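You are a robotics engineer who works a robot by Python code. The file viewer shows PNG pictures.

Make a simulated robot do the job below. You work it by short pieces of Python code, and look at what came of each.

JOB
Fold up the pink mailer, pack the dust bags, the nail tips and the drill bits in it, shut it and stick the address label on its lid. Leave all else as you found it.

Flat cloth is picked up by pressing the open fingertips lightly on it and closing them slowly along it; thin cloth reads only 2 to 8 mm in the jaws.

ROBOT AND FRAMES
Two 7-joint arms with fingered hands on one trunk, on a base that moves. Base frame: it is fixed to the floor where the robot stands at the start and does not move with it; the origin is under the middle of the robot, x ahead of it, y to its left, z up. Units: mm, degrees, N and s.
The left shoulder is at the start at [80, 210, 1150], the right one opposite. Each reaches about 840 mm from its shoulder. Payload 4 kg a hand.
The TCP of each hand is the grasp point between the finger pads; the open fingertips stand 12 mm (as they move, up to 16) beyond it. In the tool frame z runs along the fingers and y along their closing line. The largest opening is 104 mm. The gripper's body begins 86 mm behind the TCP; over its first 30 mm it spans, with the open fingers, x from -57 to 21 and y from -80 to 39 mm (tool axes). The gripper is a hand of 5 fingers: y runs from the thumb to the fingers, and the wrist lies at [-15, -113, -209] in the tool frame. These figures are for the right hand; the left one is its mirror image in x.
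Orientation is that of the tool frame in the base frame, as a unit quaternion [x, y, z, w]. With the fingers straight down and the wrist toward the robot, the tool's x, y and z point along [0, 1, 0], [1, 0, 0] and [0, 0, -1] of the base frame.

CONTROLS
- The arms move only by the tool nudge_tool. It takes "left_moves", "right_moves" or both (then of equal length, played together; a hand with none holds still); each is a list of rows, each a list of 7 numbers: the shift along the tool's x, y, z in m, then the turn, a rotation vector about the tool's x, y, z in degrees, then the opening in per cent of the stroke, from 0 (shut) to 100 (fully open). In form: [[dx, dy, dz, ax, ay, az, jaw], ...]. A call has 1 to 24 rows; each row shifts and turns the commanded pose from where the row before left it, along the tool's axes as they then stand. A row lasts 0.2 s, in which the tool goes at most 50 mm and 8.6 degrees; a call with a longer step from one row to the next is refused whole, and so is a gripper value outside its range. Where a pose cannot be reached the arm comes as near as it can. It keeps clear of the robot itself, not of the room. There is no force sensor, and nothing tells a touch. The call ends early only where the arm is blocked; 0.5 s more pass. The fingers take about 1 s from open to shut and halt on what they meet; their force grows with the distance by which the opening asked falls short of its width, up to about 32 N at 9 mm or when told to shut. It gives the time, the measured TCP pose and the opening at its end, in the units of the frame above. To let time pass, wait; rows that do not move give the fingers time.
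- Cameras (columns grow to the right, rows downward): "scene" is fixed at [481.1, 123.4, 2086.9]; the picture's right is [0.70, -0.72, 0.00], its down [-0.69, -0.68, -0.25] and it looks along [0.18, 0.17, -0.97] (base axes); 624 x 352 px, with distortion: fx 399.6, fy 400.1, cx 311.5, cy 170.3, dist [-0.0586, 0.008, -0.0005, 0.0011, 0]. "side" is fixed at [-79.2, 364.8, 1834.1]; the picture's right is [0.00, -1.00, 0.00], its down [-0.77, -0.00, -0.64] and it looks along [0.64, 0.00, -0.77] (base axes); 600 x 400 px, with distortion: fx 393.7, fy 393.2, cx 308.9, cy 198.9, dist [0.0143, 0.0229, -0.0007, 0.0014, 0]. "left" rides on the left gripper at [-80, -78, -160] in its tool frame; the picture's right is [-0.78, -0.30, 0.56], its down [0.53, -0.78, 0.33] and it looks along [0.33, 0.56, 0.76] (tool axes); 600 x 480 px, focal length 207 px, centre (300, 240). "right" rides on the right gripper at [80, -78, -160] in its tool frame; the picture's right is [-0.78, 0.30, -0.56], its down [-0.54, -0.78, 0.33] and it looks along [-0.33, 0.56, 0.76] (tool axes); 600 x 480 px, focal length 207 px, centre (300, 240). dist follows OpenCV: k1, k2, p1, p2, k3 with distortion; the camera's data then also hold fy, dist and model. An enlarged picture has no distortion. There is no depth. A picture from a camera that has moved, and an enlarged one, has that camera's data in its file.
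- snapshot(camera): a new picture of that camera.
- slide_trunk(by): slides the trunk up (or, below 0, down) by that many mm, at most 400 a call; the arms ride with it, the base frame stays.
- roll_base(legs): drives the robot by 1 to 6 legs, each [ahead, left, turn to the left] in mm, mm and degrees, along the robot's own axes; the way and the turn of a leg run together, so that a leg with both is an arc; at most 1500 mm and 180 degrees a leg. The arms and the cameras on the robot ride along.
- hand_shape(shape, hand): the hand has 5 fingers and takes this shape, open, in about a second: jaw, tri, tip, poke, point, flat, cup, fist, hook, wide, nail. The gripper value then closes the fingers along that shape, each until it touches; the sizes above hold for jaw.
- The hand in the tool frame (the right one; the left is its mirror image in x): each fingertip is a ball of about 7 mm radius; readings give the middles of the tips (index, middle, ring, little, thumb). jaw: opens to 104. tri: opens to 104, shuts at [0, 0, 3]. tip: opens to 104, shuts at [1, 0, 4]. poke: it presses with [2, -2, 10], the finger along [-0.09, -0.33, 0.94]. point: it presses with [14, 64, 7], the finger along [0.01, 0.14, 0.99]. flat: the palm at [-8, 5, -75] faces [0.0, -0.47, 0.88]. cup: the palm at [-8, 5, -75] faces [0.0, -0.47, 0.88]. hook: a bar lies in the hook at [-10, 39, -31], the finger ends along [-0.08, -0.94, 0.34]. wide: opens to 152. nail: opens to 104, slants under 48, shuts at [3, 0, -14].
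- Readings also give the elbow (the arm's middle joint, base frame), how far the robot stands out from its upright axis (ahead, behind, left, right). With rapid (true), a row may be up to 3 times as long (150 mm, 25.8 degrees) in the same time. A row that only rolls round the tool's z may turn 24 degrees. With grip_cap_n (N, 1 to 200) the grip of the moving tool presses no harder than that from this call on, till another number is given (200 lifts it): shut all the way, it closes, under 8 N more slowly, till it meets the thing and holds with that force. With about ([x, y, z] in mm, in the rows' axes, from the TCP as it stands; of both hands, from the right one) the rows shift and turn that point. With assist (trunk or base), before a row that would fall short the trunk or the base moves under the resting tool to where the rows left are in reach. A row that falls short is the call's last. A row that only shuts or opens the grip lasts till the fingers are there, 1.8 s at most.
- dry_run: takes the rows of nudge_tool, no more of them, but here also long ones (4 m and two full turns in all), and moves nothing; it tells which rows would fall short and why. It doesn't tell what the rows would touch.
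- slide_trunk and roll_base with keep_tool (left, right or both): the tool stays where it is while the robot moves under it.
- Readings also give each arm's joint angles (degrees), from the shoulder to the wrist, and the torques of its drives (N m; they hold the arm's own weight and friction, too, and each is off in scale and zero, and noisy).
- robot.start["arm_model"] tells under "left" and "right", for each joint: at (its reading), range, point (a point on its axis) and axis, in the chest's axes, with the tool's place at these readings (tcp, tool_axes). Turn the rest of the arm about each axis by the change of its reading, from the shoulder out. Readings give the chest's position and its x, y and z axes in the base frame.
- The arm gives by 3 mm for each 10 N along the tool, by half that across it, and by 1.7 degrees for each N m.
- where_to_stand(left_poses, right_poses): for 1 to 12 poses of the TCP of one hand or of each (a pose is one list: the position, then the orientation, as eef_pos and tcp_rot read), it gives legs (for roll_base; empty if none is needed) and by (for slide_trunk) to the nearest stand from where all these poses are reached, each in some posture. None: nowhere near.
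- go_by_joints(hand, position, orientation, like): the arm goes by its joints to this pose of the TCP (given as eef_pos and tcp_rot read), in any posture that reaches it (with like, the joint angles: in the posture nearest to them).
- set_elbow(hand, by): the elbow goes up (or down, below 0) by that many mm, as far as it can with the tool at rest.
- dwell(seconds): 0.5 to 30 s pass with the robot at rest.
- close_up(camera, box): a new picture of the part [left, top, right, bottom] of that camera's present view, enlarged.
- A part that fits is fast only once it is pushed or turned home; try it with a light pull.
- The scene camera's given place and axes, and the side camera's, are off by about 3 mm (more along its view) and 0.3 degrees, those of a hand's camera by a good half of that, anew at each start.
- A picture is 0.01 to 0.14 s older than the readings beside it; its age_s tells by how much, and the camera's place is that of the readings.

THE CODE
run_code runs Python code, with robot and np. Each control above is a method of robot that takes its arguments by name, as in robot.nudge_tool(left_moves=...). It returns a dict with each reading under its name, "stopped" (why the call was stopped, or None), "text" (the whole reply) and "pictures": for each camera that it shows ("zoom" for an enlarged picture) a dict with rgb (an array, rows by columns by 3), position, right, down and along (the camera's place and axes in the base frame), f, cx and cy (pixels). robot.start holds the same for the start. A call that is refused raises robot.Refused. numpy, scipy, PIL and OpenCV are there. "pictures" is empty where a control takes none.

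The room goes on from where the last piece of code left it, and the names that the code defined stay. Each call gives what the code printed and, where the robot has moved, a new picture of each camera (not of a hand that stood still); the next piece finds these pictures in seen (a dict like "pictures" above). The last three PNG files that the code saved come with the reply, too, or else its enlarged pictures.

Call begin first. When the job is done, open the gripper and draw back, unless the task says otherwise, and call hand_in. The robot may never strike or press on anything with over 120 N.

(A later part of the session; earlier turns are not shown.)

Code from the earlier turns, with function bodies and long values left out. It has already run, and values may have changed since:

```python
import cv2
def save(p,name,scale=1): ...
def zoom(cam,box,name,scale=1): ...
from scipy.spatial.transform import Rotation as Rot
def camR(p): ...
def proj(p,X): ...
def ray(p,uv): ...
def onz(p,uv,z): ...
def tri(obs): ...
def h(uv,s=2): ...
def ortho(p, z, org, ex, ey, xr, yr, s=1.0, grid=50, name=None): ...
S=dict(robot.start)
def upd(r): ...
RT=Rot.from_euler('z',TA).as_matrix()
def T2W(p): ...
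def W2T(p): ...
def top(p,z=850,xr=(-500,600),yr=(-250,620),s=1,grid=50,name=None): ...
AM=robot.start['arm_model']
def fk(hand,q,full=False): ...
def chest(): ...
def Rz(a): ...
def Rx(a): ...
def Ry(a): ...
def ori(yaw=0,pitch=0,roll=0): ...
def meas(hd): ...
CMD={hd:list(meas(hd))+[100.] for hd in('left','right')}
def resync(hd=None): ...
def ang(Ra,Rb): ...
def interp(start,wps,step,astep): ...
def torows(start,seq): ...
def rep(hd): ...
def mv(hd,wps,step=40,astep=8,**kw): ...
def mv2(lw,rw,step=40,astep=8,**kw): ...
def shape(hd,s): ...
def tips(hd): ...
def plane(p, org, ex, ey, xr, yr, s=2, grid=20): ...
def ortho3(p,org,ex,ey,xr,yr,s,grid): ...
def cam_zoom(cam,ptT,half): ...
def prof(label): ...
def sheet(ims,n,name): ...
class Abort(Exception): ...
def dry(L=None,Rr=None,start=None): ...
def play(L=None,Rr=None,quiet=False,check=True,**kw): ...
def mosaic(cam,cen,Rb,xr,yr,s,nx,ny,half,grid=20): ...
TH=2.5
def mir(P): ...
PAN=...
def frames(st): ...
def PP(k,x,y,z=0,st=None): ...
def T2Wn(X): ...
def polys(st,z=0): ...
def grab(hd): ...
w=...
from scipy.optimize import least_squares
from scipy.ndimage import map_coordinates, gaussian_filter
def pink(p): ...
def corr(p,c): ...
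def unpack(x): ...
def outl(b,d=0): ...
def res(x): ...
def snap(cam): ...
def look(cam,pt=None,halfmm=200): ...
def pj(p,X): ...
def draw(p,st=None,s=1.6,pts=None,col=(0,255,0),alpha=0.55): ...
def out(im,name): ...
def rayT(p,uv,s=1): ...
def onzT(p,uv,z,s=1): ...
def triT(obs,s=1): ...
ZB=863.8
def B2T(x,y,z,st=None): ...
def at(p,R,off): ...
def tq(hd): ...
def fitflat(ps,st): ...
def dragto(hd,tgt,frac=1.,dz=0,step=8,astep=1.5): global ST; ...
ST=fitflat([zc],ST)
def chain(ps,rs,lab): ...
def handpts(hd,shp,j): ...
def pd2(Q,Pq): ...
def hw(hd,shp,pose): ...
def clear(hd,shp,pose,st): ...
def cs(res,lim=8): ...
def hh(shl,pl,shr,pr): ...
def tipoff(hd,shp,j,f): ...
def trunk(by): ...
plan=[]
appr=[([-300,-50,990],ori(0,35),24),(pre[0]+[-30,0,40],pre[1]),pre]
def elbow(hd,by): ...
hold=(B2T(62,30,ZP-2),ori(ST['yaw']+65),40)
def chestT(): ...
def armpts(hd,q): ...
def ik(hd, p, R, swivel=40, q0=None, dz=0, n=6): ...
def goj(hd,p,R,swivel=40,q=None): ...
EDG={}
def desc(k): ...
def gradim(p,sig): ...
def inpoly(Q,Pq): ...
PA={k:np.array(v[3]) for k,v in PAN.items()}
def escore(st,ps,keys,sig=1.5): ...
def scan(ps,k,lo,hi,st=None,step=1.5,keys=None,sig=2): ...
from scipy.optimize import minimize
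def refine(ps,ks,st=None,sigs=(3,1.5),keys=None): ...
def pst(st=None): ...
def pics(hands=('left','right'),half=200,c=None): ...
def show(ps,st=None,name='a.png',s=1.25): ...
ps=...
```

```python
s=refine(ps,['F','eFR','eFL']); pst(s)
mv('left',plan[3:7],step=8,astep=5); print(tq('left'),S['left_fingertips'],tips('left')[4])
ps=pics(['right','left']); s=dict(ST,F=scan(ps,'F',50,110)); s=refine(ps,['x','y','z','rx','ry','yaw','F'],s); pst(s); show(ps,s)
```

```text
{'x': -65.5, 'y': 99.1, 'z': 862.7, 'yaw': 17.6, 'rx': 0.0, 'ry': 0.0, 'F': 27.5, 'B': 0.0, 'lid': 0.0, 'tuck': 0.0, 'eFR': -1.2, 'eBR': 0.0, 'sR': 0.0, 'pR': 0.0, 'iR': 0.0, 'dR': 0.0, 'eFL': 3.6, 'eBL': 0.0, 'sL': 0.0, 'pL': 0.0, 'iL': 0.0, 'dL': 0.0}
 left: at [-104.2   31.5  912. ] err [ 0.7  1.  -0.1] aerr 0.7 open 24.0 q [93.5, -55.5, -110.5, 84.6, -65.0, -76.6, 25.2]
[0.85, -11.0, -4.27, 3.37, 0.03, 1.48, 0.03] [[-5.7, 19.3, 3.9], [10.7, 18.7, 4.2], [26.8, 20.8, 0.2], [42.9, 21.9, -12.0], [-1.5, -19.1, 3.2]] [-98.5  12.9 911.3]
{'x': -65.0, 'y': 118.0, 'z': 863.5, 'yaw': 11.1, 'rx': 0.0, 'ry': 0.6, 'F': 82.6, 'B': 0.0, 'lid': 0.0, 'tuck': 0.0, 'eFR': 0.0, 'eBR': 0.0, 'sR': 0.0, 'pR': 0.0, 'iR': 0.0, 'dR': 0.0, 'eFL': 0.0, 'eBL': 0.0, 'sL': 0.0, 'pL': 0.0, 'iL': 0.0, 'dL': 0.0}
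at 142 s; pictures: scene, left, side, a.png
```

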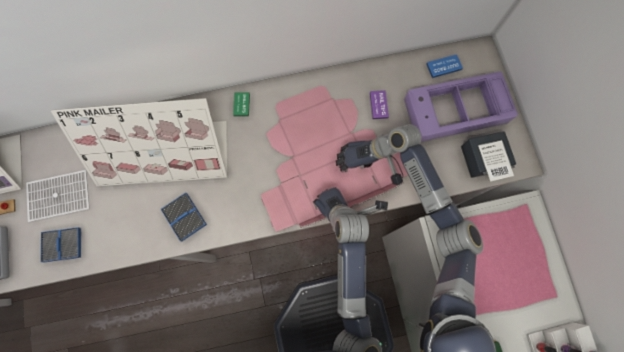

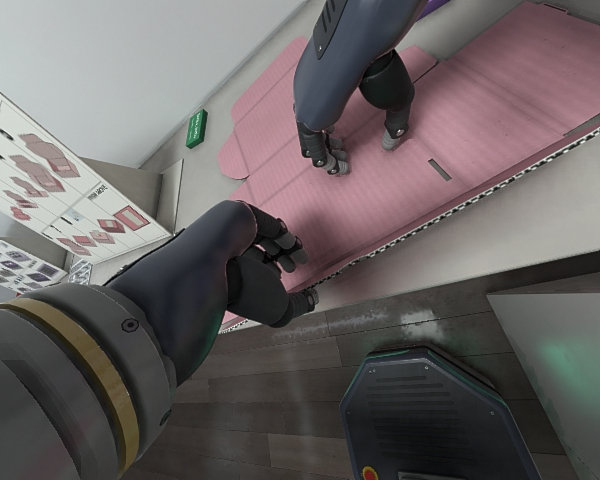

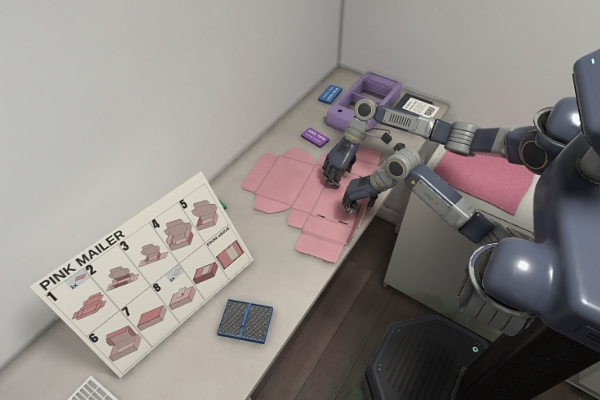

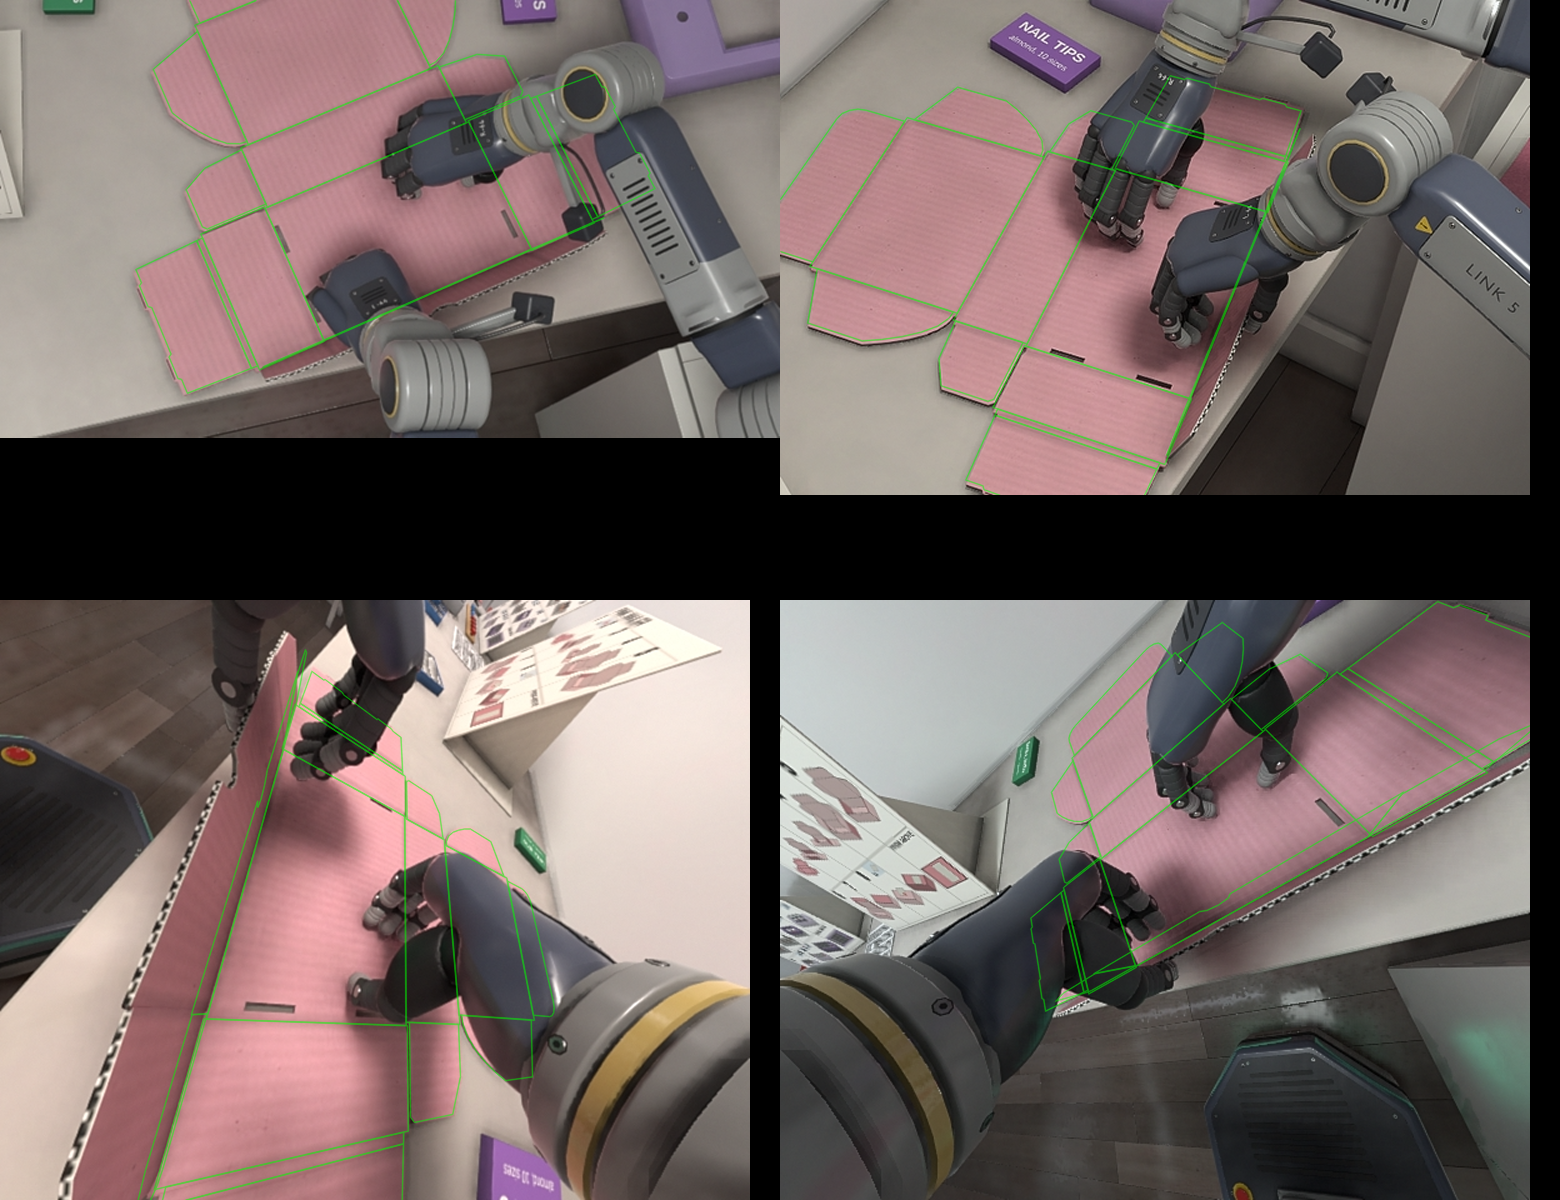

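```python
ST.update(x=s['x'],y=s['y'],yaw=s['yaw']); ST['F']=scan(ps,'F',50,80); print('held',ST['F'])
p0,R,_=CMD['left']
mv('left',[(p0+[5,-25,8],ori(12,10),50),(p0+[5,-35,90],ori(5,10),50)],step=15)
ps=pics(['right','left']); ST['F']=scan(ps,'F',10,70); ST=refine(ps,['x','y','yaw','F']); pst(); show(ps,ST)
```

```text
held 68.0
 left: at [ -98.4   -3.9 1001.8] err [ 1.4  0.6 -0.3] aerr 0.4 open 51.6 q [78.7, -50.5, -118.5, 101.7, -70.2, -75.7, 22.5]
{'x': -66.7, 'y': 119.0, 'z': 862.7, 'yaw': 9.9, 'rx': 0.0, 'ry': 0.0, 'F': 35.8, 'B': 0.0, 'lid': 0.0, 'tuck': 0.0, 'eFR': 0.0, 'eBR': 0.0, 'sR': 0.0, 'pR': 0.0, 'iR': 0.0, 'dR': 0.0, 'eFL': 0.0, 'eBL': 0.0, 'sL': 0.0, 'pL': 0.0, 'iL': 0.0, 'dL': 0.0}
at 144 s; pictures: scene, left, side, a.png
```

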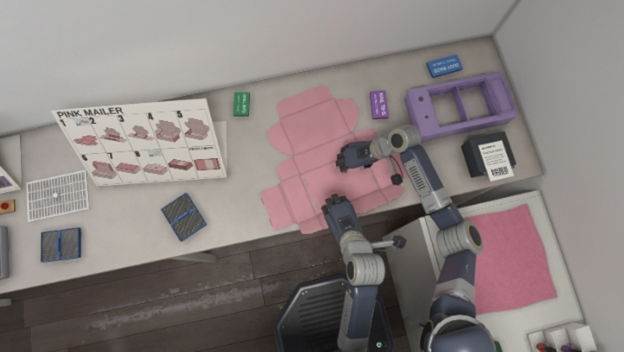

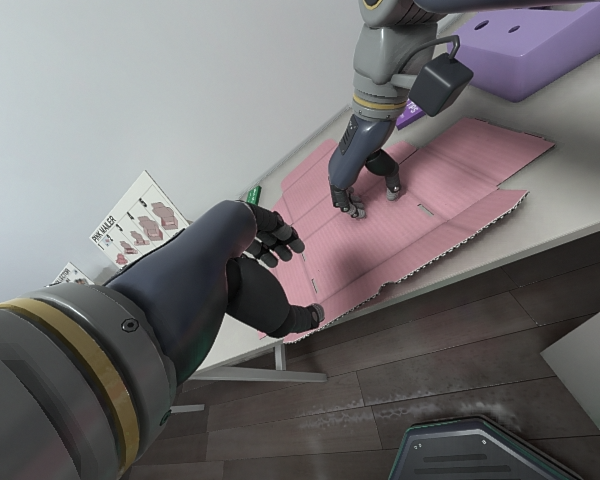

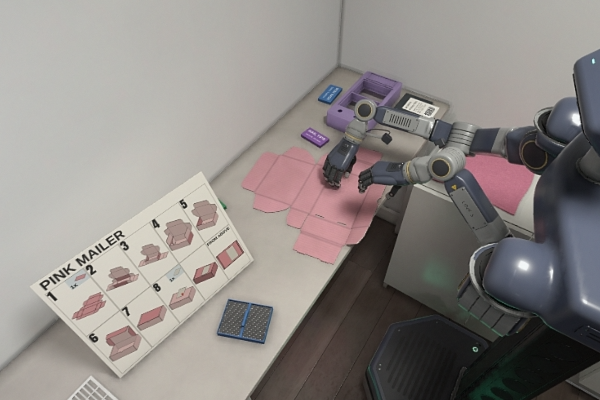

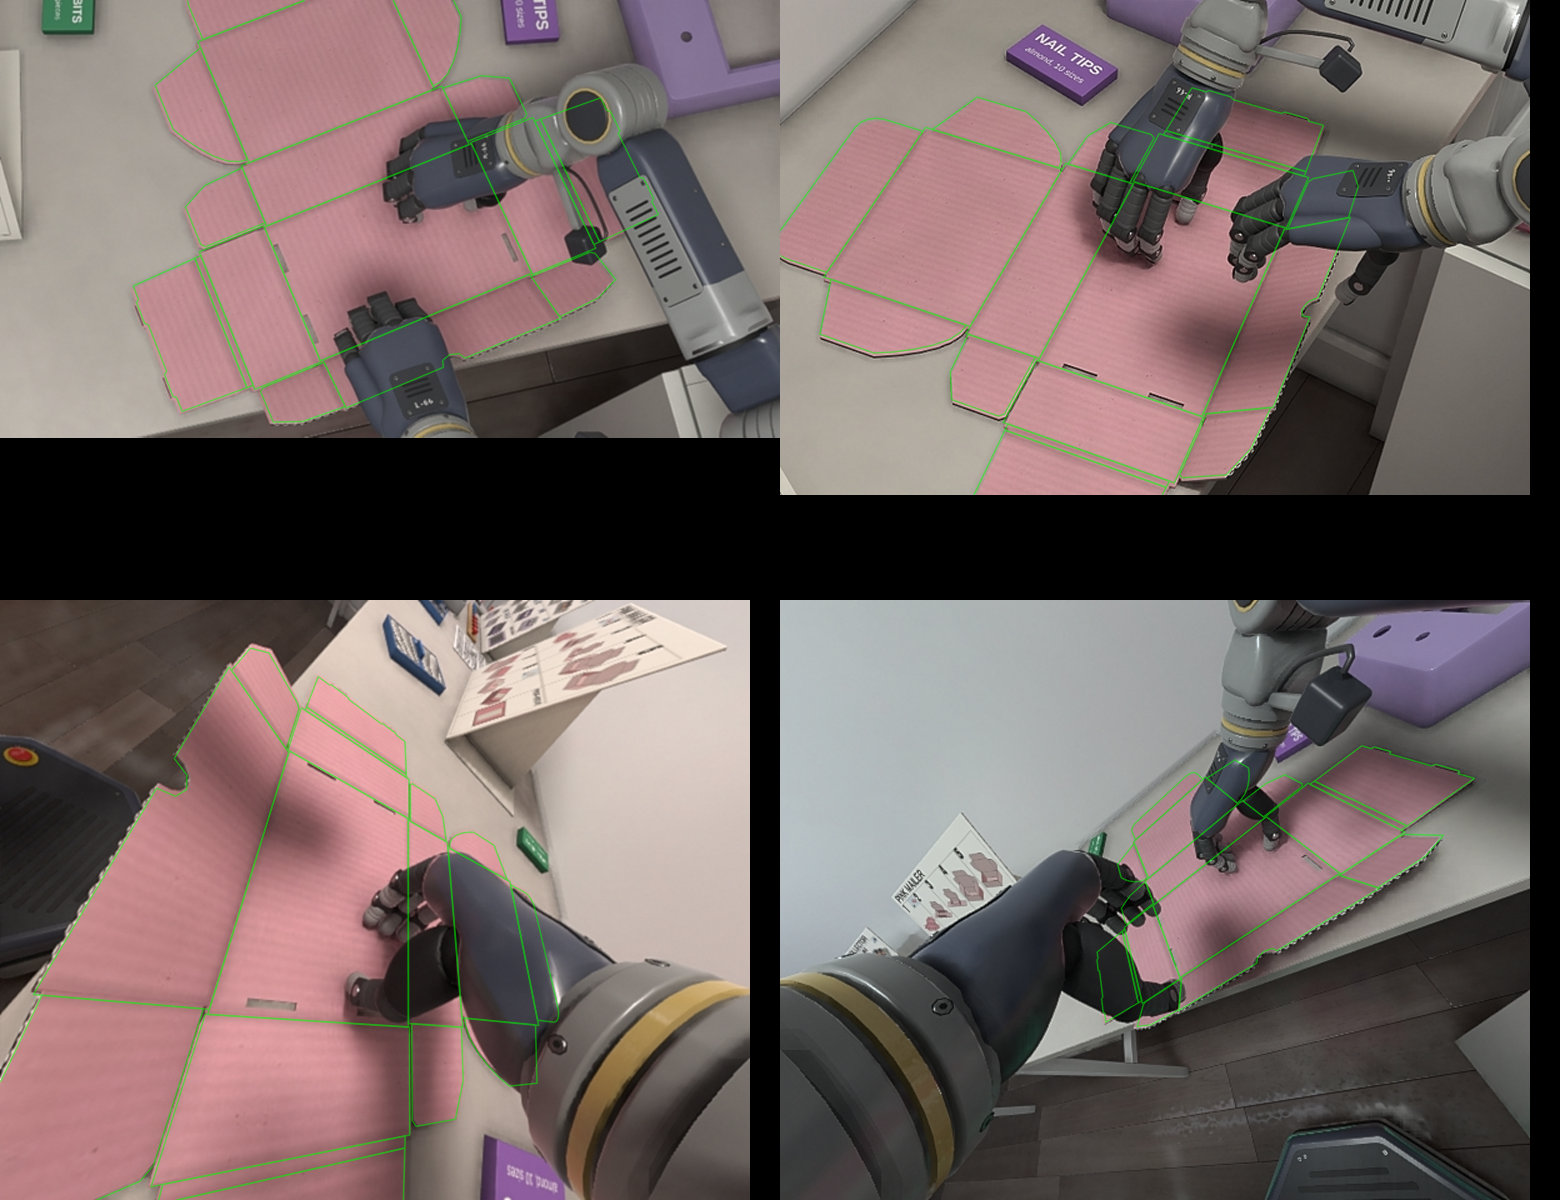

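```python
def grip(hd,j,n=2,**kw):
    mv(hd,[(None,None,j,1),(None,None,j,n)],quiet=True,check=False,**kw); print(hd,'opening',S[hd+'_opening'],S[hd+'_fingertips'])
def chk(hd,shp,wps,st=None,lim=8,step=12,astep=6):
    best={}
    for pose in interp(CMD[hd],wps,step,astep):
        for k,v in clear(hd,shp,pose,st or ST).items():
            if k not in best or v[0]<best[k][0]: best[k]=v
    print(hd,'path clear:',cs(best,lim)); return best
mv('right',[(CMD['right'][0]+[0,0,30],),(CMD['right'][0]+[90,-20,120],)],step=30)
R=ori(ST['yaw'],48); g=PP('F',-40,-69-45,0)
goj('left',g+[-30,-50,100],ori(ST['yaw'],35),20)
w=[(g-R[:,2]*45+[0,0,5],R,18),(g+[0,0,1],R,18)]
chk('left','jaw',w); mv('left',w,step=15)
grip('left',0,grip_cap_n=15)
ps=pics(['right','left']); ST=refine(ps,['x','y','yaw','F']); pst(); show(ps,ST)
```

```text
right: at [ 75.6 126.9 993.3] err [1.1 0.5 1.3] aerr 0.4 open 41.7 q [43.7, 65.7, -51.2, 63.0, 85.5, -98.4, -70.1]
ik [ -28.1   22.   -56.1  104.6  -57.6 -107.1   67.8] 0.0 20 [-358.1 -243.2  948.2]
Traceback (most recent call last):
  File "code33", line 12, in <module>
    goj('left',g+[-30,-50,100],ori(ST['yaw'],35),20)
    ~~~^^^^^^^^^^^^^^^^^^^^^^^^^^^^^^^^^^^^^^^^^^^^^
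  File "code28", line 24, in goj
    upd(robot.go_by_joints(hand=hd,position=[float(v) for v in T2W(p)],orientation=[float(v) for v in Rot.from_matrix(RT@R).as_quat()],like=[float(v) for v in q]))
        ~~~~~~~~~~~~~~~~~~^^^^^^^^^^^^^^^^^^^^^^^^^^^^^^^^^^^^^^^^^^^^^^^^^^^^^^^^^^^^^^^^^^^^^^^^^^^^^^^^^^^^^^^^^^^^^^^^^^^^^^^^^^^^^^^^^^^^^^^^^^^^^^^^^^^^^^^^
Refused: it found no way there; nothing moved
at 146 s; pictures: scene, right, side
```

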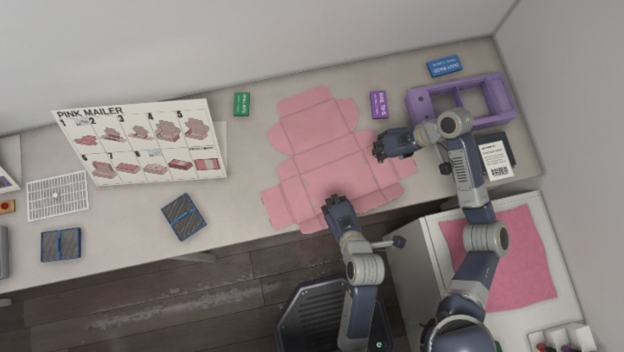

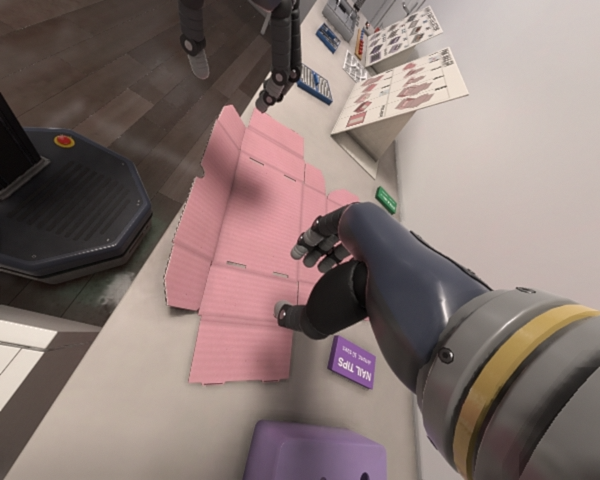

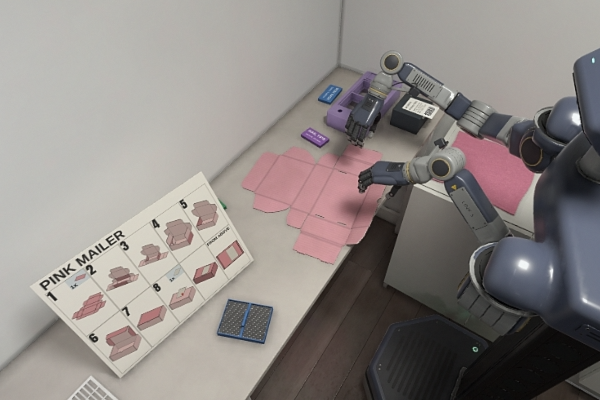

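```python
mv('left',[([-250,60,1060],ori(-10,10),40)])
try: goj('left',[-300,80,1060],ori(-10,10),25)
except robot.Refused as e: print('refused',e)
print(W2T(S['left_elbow']))
```

```text
left: at [-248.    60.9 1060.8] err [2.  0.9 0.8] aerr 0.4 open 42.6 q [106.8, -60.6, -115.3, 117.9, -41.8, -86.0, -34.7]
ik [  21.6   42.4  -38.6  116.4   18.  -101.1   21.6] 0.0 25 [-473.7 -168.5  998.2]
refused it found no way there; nothing moved
[-140.8 -281.3 1073.1]
at 147 s; pictures: scene, left, side
```

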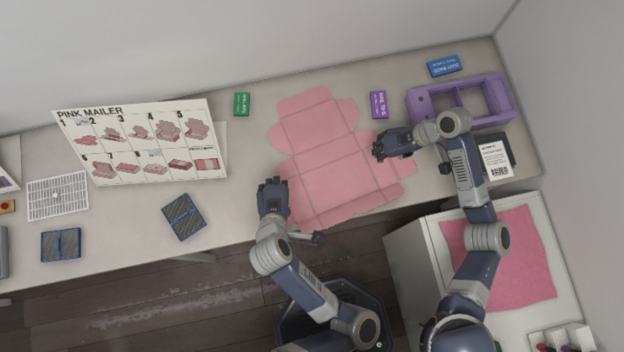

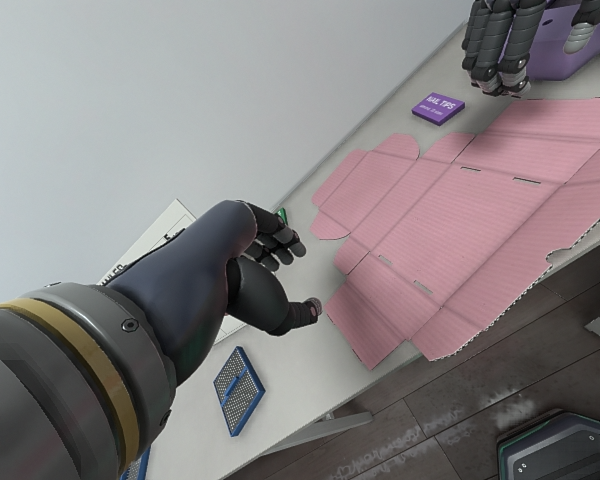

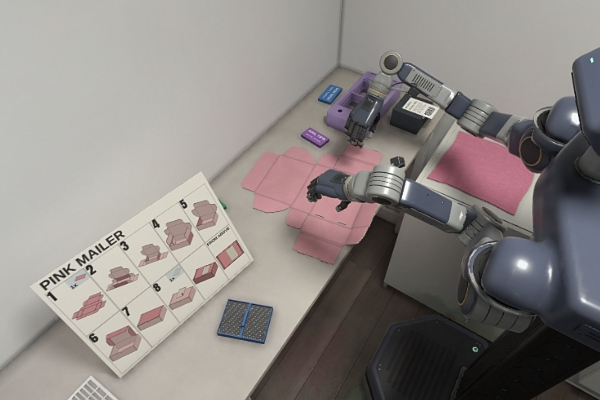

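```python
trunk(140)
def fkT(hd,q):
    c,C=chestT(); p,R=fk(hd,q); return c+C@p,C@R
qa=np.array(S['left_joint angles']); qb=np.array([21.6,42.4,-38.6,116.4,18,-101.1,21.6])
for t in np.linspace(0,1,9):
    q=qa+(qb-qa)*t; p,R=fkT('left',q); print(q,p,armpts('left',q)[1:].ravel(),cs(clear('left','jaw',(p,R,40),ST),60))
```

```text
left: at [-246.8   62.3 1201. ] err [3.2 2.3 1. ] aerr 0.4 open 42.6 q [106.5, -61.4, -115.1, 117.7, -42.6, -85.6, -35.0]
 right: at [  76.3  127.5 1131.2] err [ 1.8  1.  -0.8] aerr 0.4 open 41.7 q [44.2, 66.2, -52.4, 63.0, 86.5, -97.9, -70.0]
[ 106.5  -61.4 -115.1  117.7  -42.6  -85.6  -35. ] [-245.3   59.2 1203.1] [-135.4 -282.3 1217.8 -284.7  -85.  1388.9] 
[  95.9  -48.4 -105.5  117.5  -35.   -87.5  -27.9] [-216.7    7.5 1112.5] [-167.4 -335.3 1165.9 -264.9  -97.1 1321.4] 
[ 85.3 -35.5 -96.  117.4 -27.5 -89.5 -20.9] [-226.1  -40.6 1042.5] [-218.9 -373.1 1123.5 -267.4 -112.8 1266. ] 
[ 74.7 -22.5 -86.4 117.2 -19.9 -91.4 -13.8] [-261.8  -68.5  998.5] [-282.5 -389.4 1092.6 -287.4 -121.7 1229.6] 
[ 64.   -9.5 -76.8 117.1 -12.3 -93.3  -6.7] [-306.7  -68.3  983.6] [-349.  -381.  1074.3 -315.4 -118.3 1216.7] 
[ 53.4   3.5 -67.3 116.9  -4.7 -95.3   0.4] [-343.3  -41.2  998.5] [-408.7 -348.8 1069.7 -340.4 -103.  1228.8] 
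[ 42.8  16.4 -57.7 116.7   2.9 -97.2   7.5] [-357.7    3.3 1041.8] [-452.8 -297.2 1079.  -353.8  -82.2 1264.4] 
[ 32.2  29.4 -48.2 116.6  10.4 -99.2  14.5] [-342.4   49.9 1110.6] [-474.9 -233.7 1101.9 -352.4  -65.6 1319.1] 
[  21.6   42.4  -38.6  116.4   18.  -101.1   21.6] [-298.7   80.9 1199.9] [-472.  -167.8 1137.7 -339.   -62.7 1386. ]
at 150 s; pictures: scene, right, left, side
```

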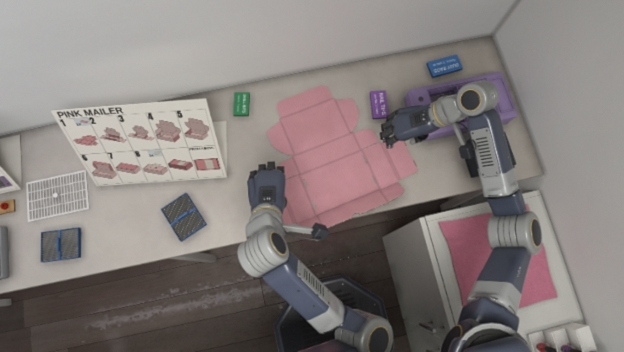

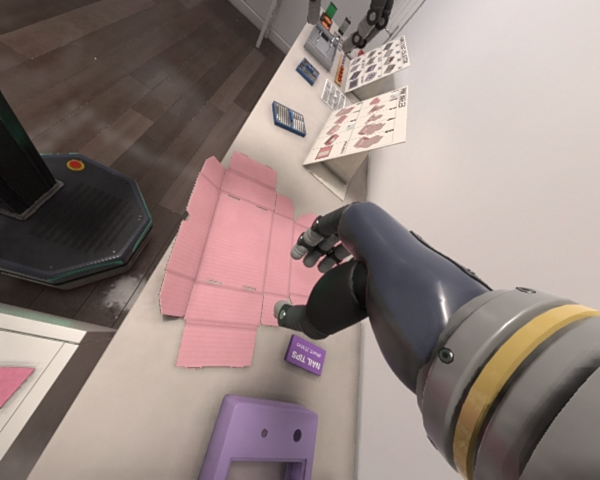

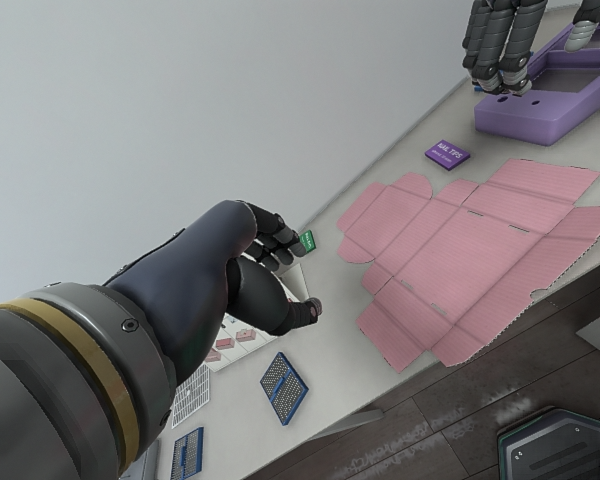

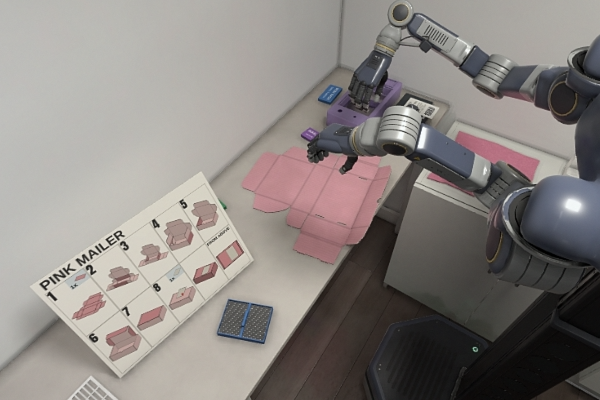

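```python
WP=[[100,-35,-108,120,-30,-80,-20],[95,-8,-100,120,-20,-70,-10],[60,12,-68,120,0,-80,5],[21.6,42.4,-38.6,116.4,18,-101.1,21.6]]
for q in WP:
    p,R=fkT('left',q); print(p,armpts('left',q)[1:].ravel(),cs(clear('left','jaw',(p,R,40),ST),100))
for q in WP:
    p,R=fkT('left',q); goj('left',p,R,q=q)
```

```text
[-284.2   41.1 1110.1] [-221.5 -328.8 1119.8 -296.  -101.  1301.3] 
[-388.2   48.9 1068.9] [-349.3 -356.2 1071.9 -352.3 -109.4 1243.6] 
[-382.5   42.7 1066.3] [-446.3 -329.  1074.7 -380.7  -99.6 1257.7] 
[-298.7   80.9 1199.9] [-472.  -167.8 1137.7 -339.   -62.7 1386. ] 
 left: at [-284.1   41.4 1110.9] err [0.1 0.3 0.8] aerr 0.2 open 42.6 q [95.3, -45.9, -99.1, 120.5, -35.3, -74.5, -28.9]
elbow [-181.  -340.6 1154.6]
 left: at [-387.5   48.8 1068.7] err [ 0.9  0.3 -0.3] aerr 0.3 open 42.6 q [90.7, -9.1, -95.6, 120.5, -20.5, -69.8, -10.8]
elbow [-345.6 -360.2 1072.3]
 left: at [-385.8   42.6 1067.2] err [-0.7  0.1  0.5] aerr 0.3 open 42.6 q [58.5, 10.7, -66.0, 120.7, -0.9, -80.4, 3.6]
elbow [-442.1 -330.5 1074.5]
 left: at [-302.4   80.2 1199.9] err [-0.7 -0.7  0. ] aerr 0.3 open 42.6 q [44.9, 72.4, -74.3, 117.3, 42.0, -83.4, 52.5]
elbow [-609.9 -155.  1272.7]
at 159 s; pictures: scene, left, side
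```

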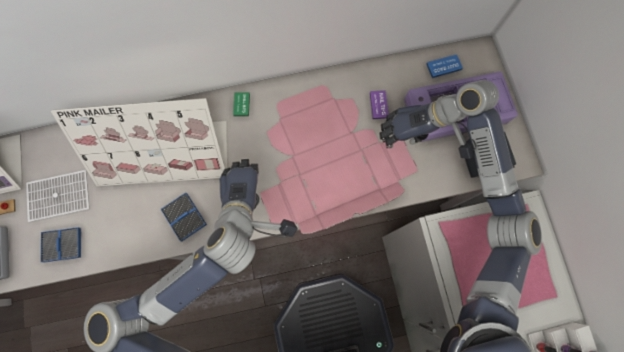

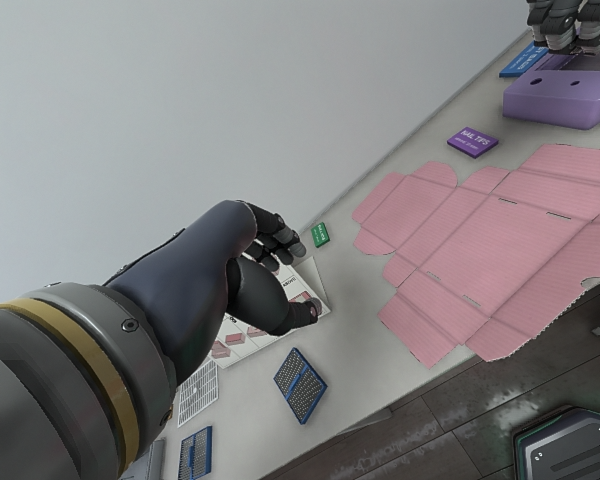

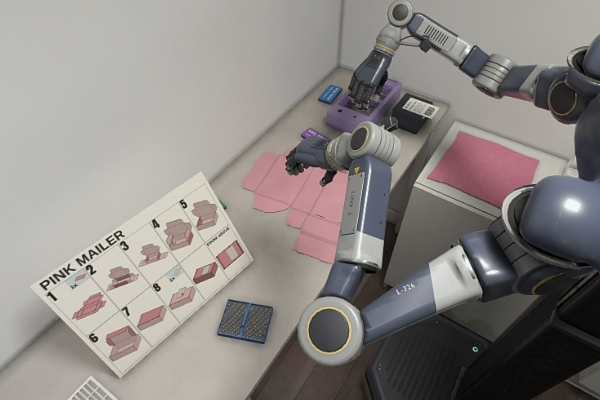

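```python
def roll(legs,**kw):
    upd(robot.roll_base(legs=legs,**kw)); resync(); print('base',W2T([*S['robot x, y, heading'][:2],0]),S['robot x, y, heading'][2]-56.8)
trunk(-100); roll([[-40,0,0]])
R=ori(ST['yaw']-8,46); g=PP('F',-40,-69-45,0)
w=[(g+[-60,-40,110],ori(-10,35),20),(g-R[:,2]*45+[0,0,5],R,18),(g+[0,0,1],R,18)]
chk('left','jaw',w); mv('left',w[:2],step=25); mv('left',w[2:],step=10); print(W2T(S['left_elbow']))
grip('left',0,grip_cap_n=15)
ps=pics(['left']); ST=refine(ps,['x','y','yaw','F']); pst(); show(ps,ST)
```

```text
left: at [-302.    80.2 1100.5] err [-0.3 -0.7  0.6] aerr 0.1 open 42.6 q [45.1, 72.8, -74.9, 117.3, 42.1, -82.9, 53.0]
 right: at [  74.7  125.3 1034. ] err [ 0.2 -1.1  2. ] aerr 0.3 open 41.7 q [44.5, 66.1, -52.6, 63.3, 86.7, -97.8, -70.0]
base [-180.  -457.7    0. ] 0.4000000000000057
left path clear: F:3(thumb-) table:7(thumb)
 left: at [-86.2 -22.7 924.1] err [ 0.6  1.5 -1.1] aerr 0.6 open 18.7 q [-9.0, 38.1, -98.5, 81.5, -41.8, -100.6, 103.6]
 left: at [-87.1   8.7 889.1] err [ 0.8  0.6 -0.8] aerr 0.4 open 17.6 q [-9.6, 38.3, -97.9, 71.9, -40.8, -93.3, 109.5]
[-381.8 -189.7 1036.5]
left opening 0.6 [[-5.9, 5.3, 3.2], [10.4, 3.8, 3.5], [28.1, 2.0, 1.4], [43.0, 2.4, -12.4], [0.3, -8.4, 2.6]]
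{'x': -67.2, 'y': 118.4, 'z': 862.7, 'yaw': 9.9, 'rx': 0.0, 'ry': 0.0, 'F': 33.4, 'B': 0.0, 'lid': 0.0, 'tuck': 0.0, 'eFR': 0.0, 'eBR': 0.0, 'sR': 0.0, 'pR': 0.0, 'iR': 0.0, 'dR': 0.0, 'eFL': 0.0, 'eBL': 0.0, 'sL': 0.0, 'pL': 0.0, 'iL': 0.0, 'dL': 0.0}
at 168 s; pictures: scene, right, left, side, a.png
```

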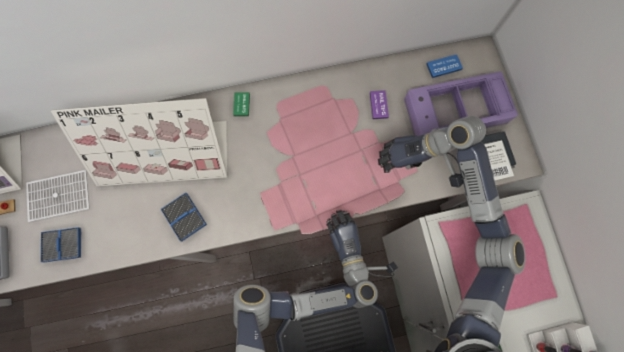

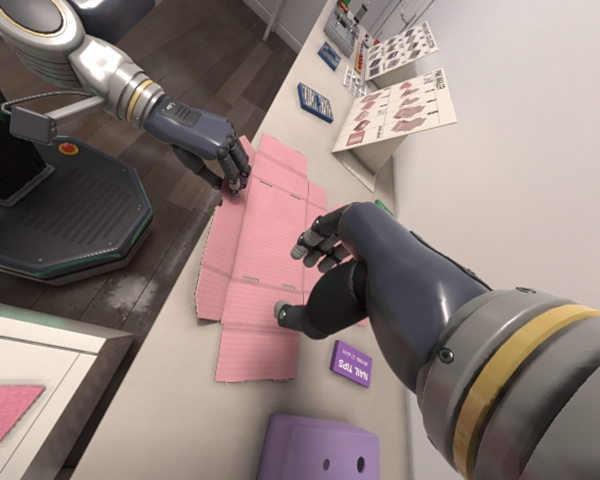

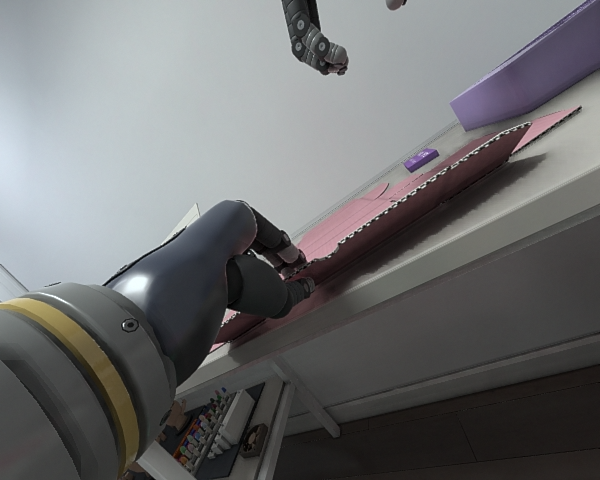

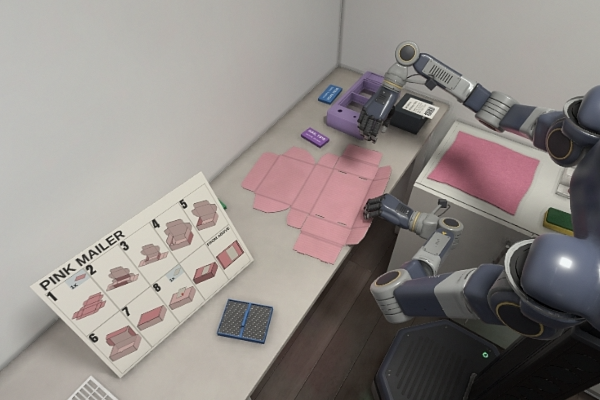

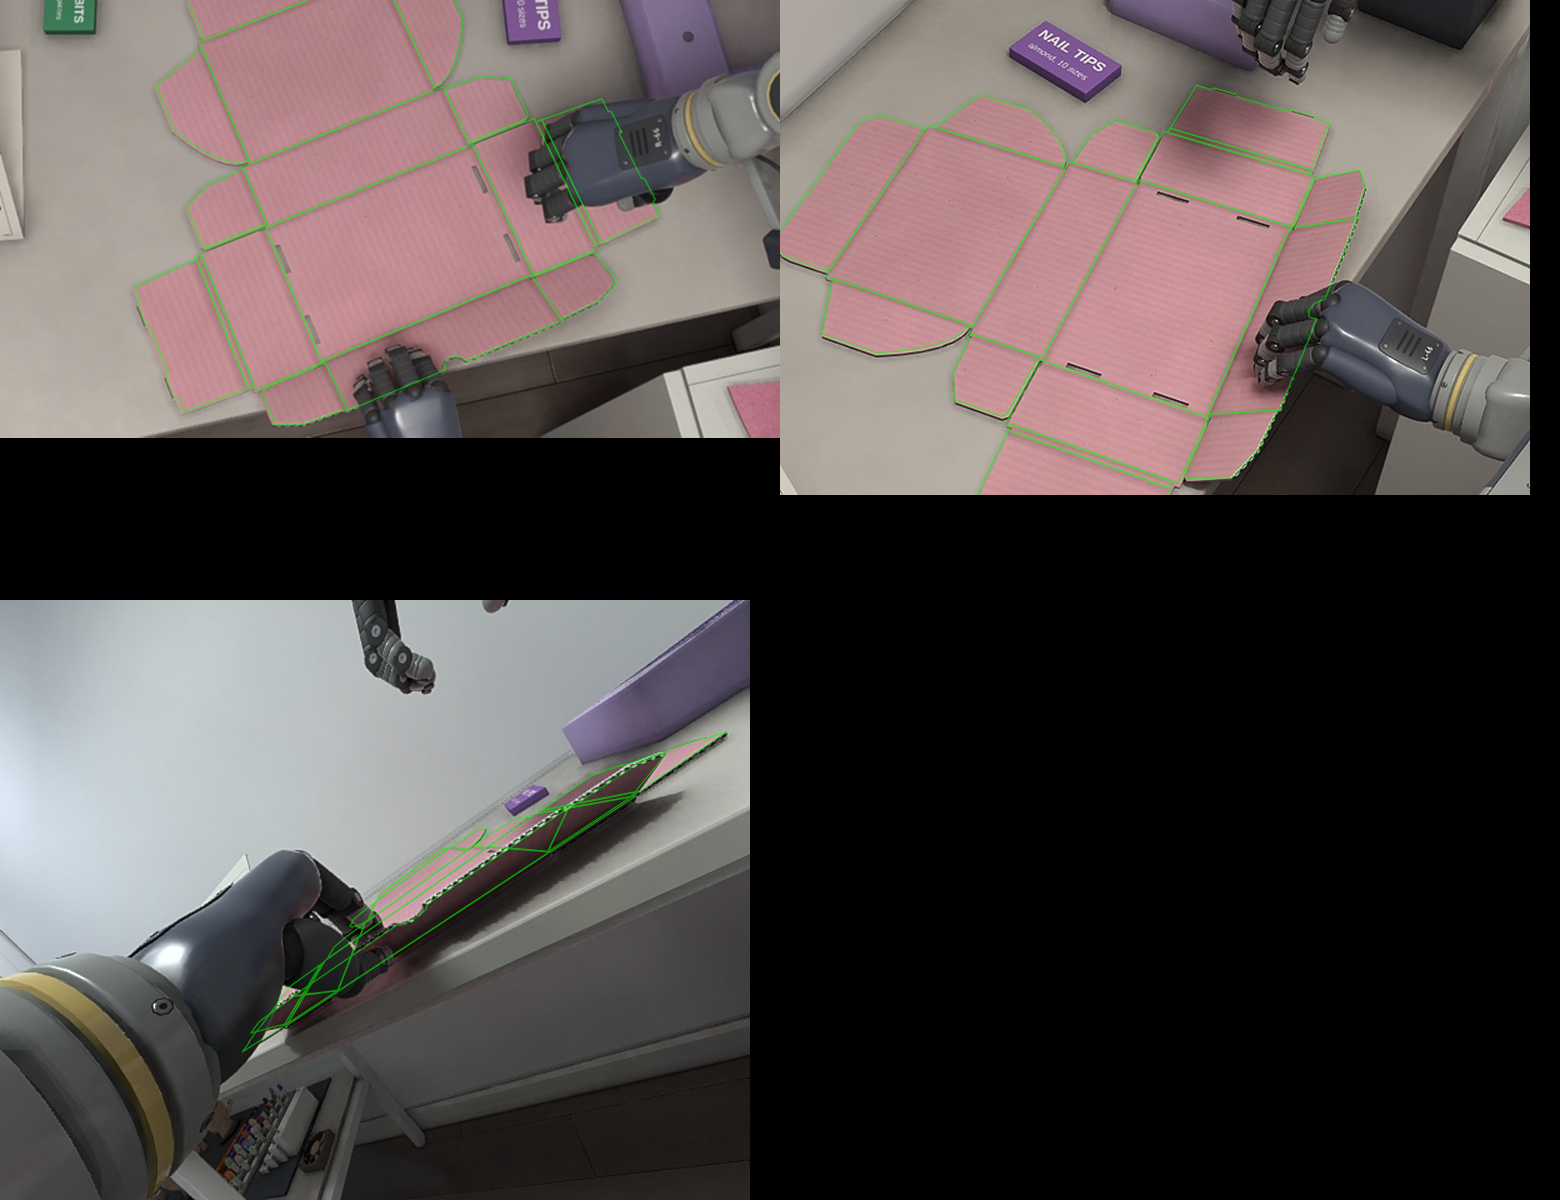

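```python
dragto('left',dict(x=-165,y=78,yaw=0),1,dz=1,step=10,astep=2)
ps=pics(['left']); s0=dict(ST); ST=refine(ps,['x','y','yaw','F'],sigs=(6,3,1.5)); pst(); show(ps,ST)
```

```text
left: at [-204.9  -26.2  889.4] err [-0.6  0.9 -1.5] aerr 0.3 open 0.5 q [29.8, 46.6, -137.6, 96.9, -49.1, -90.1, 116.9]
expected [-165.   78.] 0.0 [0.06, 5.77, 3.3, 4.12, -0.76, -0.74, 0.0] [[-6.1, 5.4, 4.2], [11.0, 4.7, 3.8], [28.1, 2.0, 1.4], [43.0, 2.4, -12.4], [-1.2, -9.4, 2.0]]
{'x': -162.0, 'y': 76.8, 'z': 862.7, 'yaw': -1.3, 'rx': 0.0, 'ry': 0.0, 'F': 34.1, 'B': 0.0, 'lid': 0.0, 'tuck': 0.0, 'eFR': 0.0, 'eBR': 0.0, 'sR': 0.0, 'pR': 0.0, 'iR': 0.0, 'dR': 0.0, 'eFL': 0.0, 'eBL': 0.0, 'sL': 0.0, 'pL': 0.0, 'iL': 0.0, 'dL': 0.0}
at 171 s; pictures: scene, left, side, a.png
```

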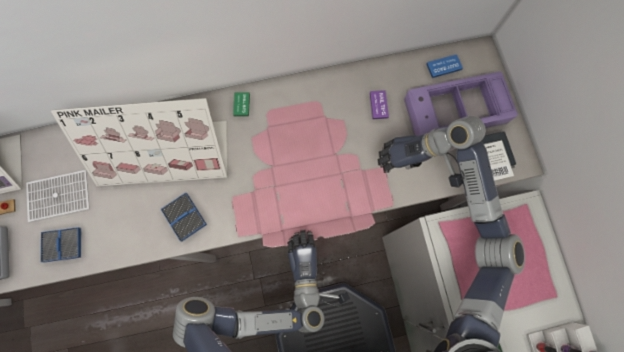

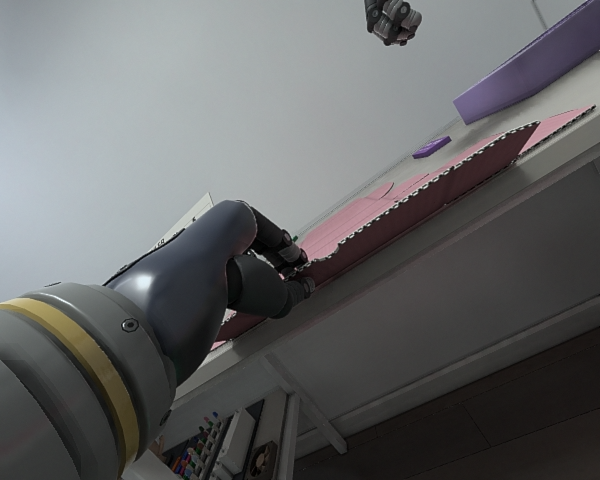

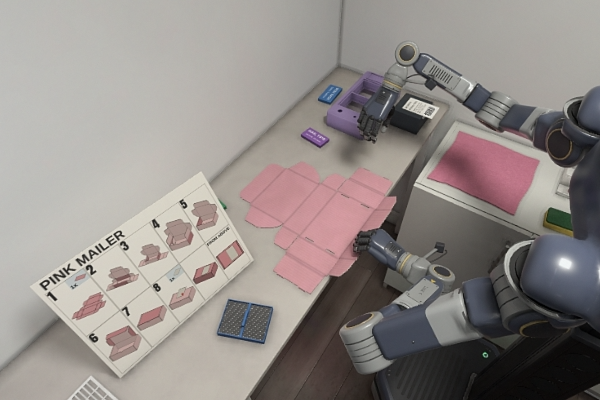

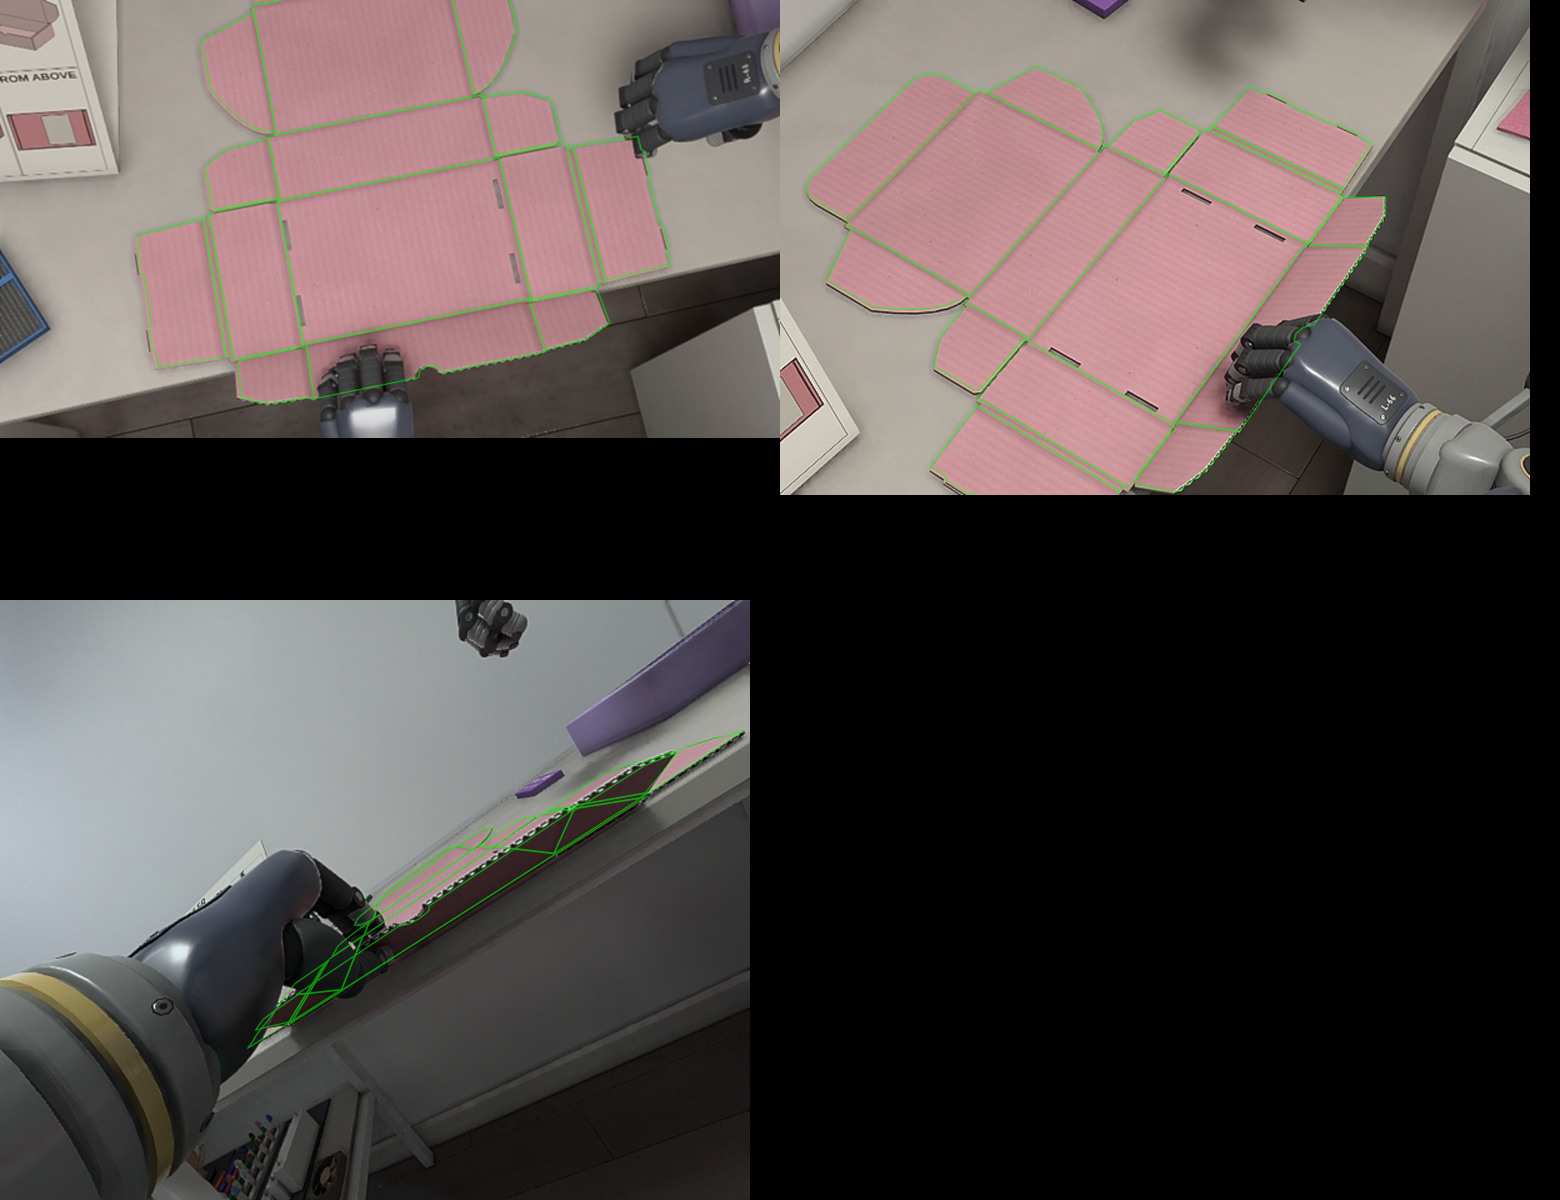

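```python
def touchpose(hd,shp,j,f,pan,x,y,R,st,side=-1,gap=0):
    # pose with finger f's tip at panel point (x,y), on the given side, just touching
    p=at(PP(pan,x,y,side*(7+TH/2+gap),st),R,tipoff(hd,shp,j,f)); return (p,R,j)
def press(hd,p,R,j,depth=5,above=12):
    p=np.array(p,float)
    mv(hd,[(p+[0,0,above],R,j)],step=25,quiet=True); t0=np.array(tq(hd))
    mv(hd,[(p-[0,0,depth],R,j)],step=5); print('dtorque',np.array(tq(hd))-t0,tips(hd)[:,2])
hold=(B2T(38,32,874.5),ori(ST['yaw']+72),80)
grip('left',22,grip_cap_n=200)
mv('right',[(hold[0]+[0,0,80],hold[1],80)])
press('right',*hold,depth=6)
plan=[]
for a,pit in[(36,42),(55,28),(75,12),(95,3),(110,0),(125,0)]:
    st=dict(ST,F=a); pose=touchpose('left','jaw',22,0,'F',-42,-69-50,ori(ST['yaw']-5,pit),st); plan.append(pose)
    print(a,pose[0],cs(clear('left','jaw',pose,st),12),'|',hh('jaw',pose,'jaw',CMD['right']))
mv('left',plan,step=7,astep=4); print(tq('left'))
ps=pics(['right','left']); s=dict(ST,F=scan(ps,'F',90,135)); s=refine(ps,['x','y','yaw','F'],s); pst(s); show(ps,s)
```

```text
left opening 23.1 [[-5.6, 18.9, 5.0], [11.2, 18.0, 4.1], [28.6, 18.8, 0.5], [43.3, 20.6, -11.1], [-0.4, -18.9, 3.7]]
 right: at [-124.4  107.8  953.7] err [-1.1 -0.1 -0.8] aerr 0.4 open 82.4 q [25.1, 55.5, -58.6, 68.7, 70.5, -73.2, -42.6]
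 right: at [-126.6  108.7  873.6] err [-3.3  0.8  5.1] aerr 0.5 open 81.8 q [23.5, 49.2, -60.3, 60.2, 69.5, -64.3, -51.6]
dtorque [ 0.1 -4.5 -2.2 -3.8 -1.2 -0.5 -0.1] [870.1 871.6 874.3 889.7 870.2]
36 [-205.4  -25.5  900.4] F:-0(thumb-) | hands 108 middle/index
55 [-204.8  -12.4  910.8] F:0(thumb-) | hands 88 middle/index
75 [-204.2    4.8  916.3] F:0(thumb-) | hands 62 middle/index
95 [-203.7   22.8  917.9] F:0(thumb-) | hands 43 index/index
110 [-203.3   36.2  916.2] F:0(thumb-) | hands 30 index/index
125 [-203.1   48.8  912.1] F:0(thumb-) | hands 21 index/index
 left: at [-204.9   48.5  913.3] err [-1.8 -0.3  1.2] aerr 0.6 open 23.3 q [24.0, 63.5, -96.7, 93.0, 28.3, -71.2, 72.2]
[-0.14, 10.02, 5.88, 1.99, -1.03, 0.72, 0.05]
{'x': -164.9, 'y': 79.5, 'z': 862.7, 'yaw': -3.4, 'rx': 0.0, 'ry': 0.0, 'F': 120.4, 'B': 0.0, 'lid': 0.0, 'tuck': 0.0, 'eFR': 0.0, 'eBR': 0.0, 'sR': 0.0, 'pR': 0.0, 'iR': 0.0, 'dR': 0.0, 'eFL': 0.0, 'eBL': 0.0, 'sL': 0.0, 'pL': 0.0, 'iL': 0.0, 'dL': 0.0}
at 181 s; pictures: scene, right, left, side, a.png
```

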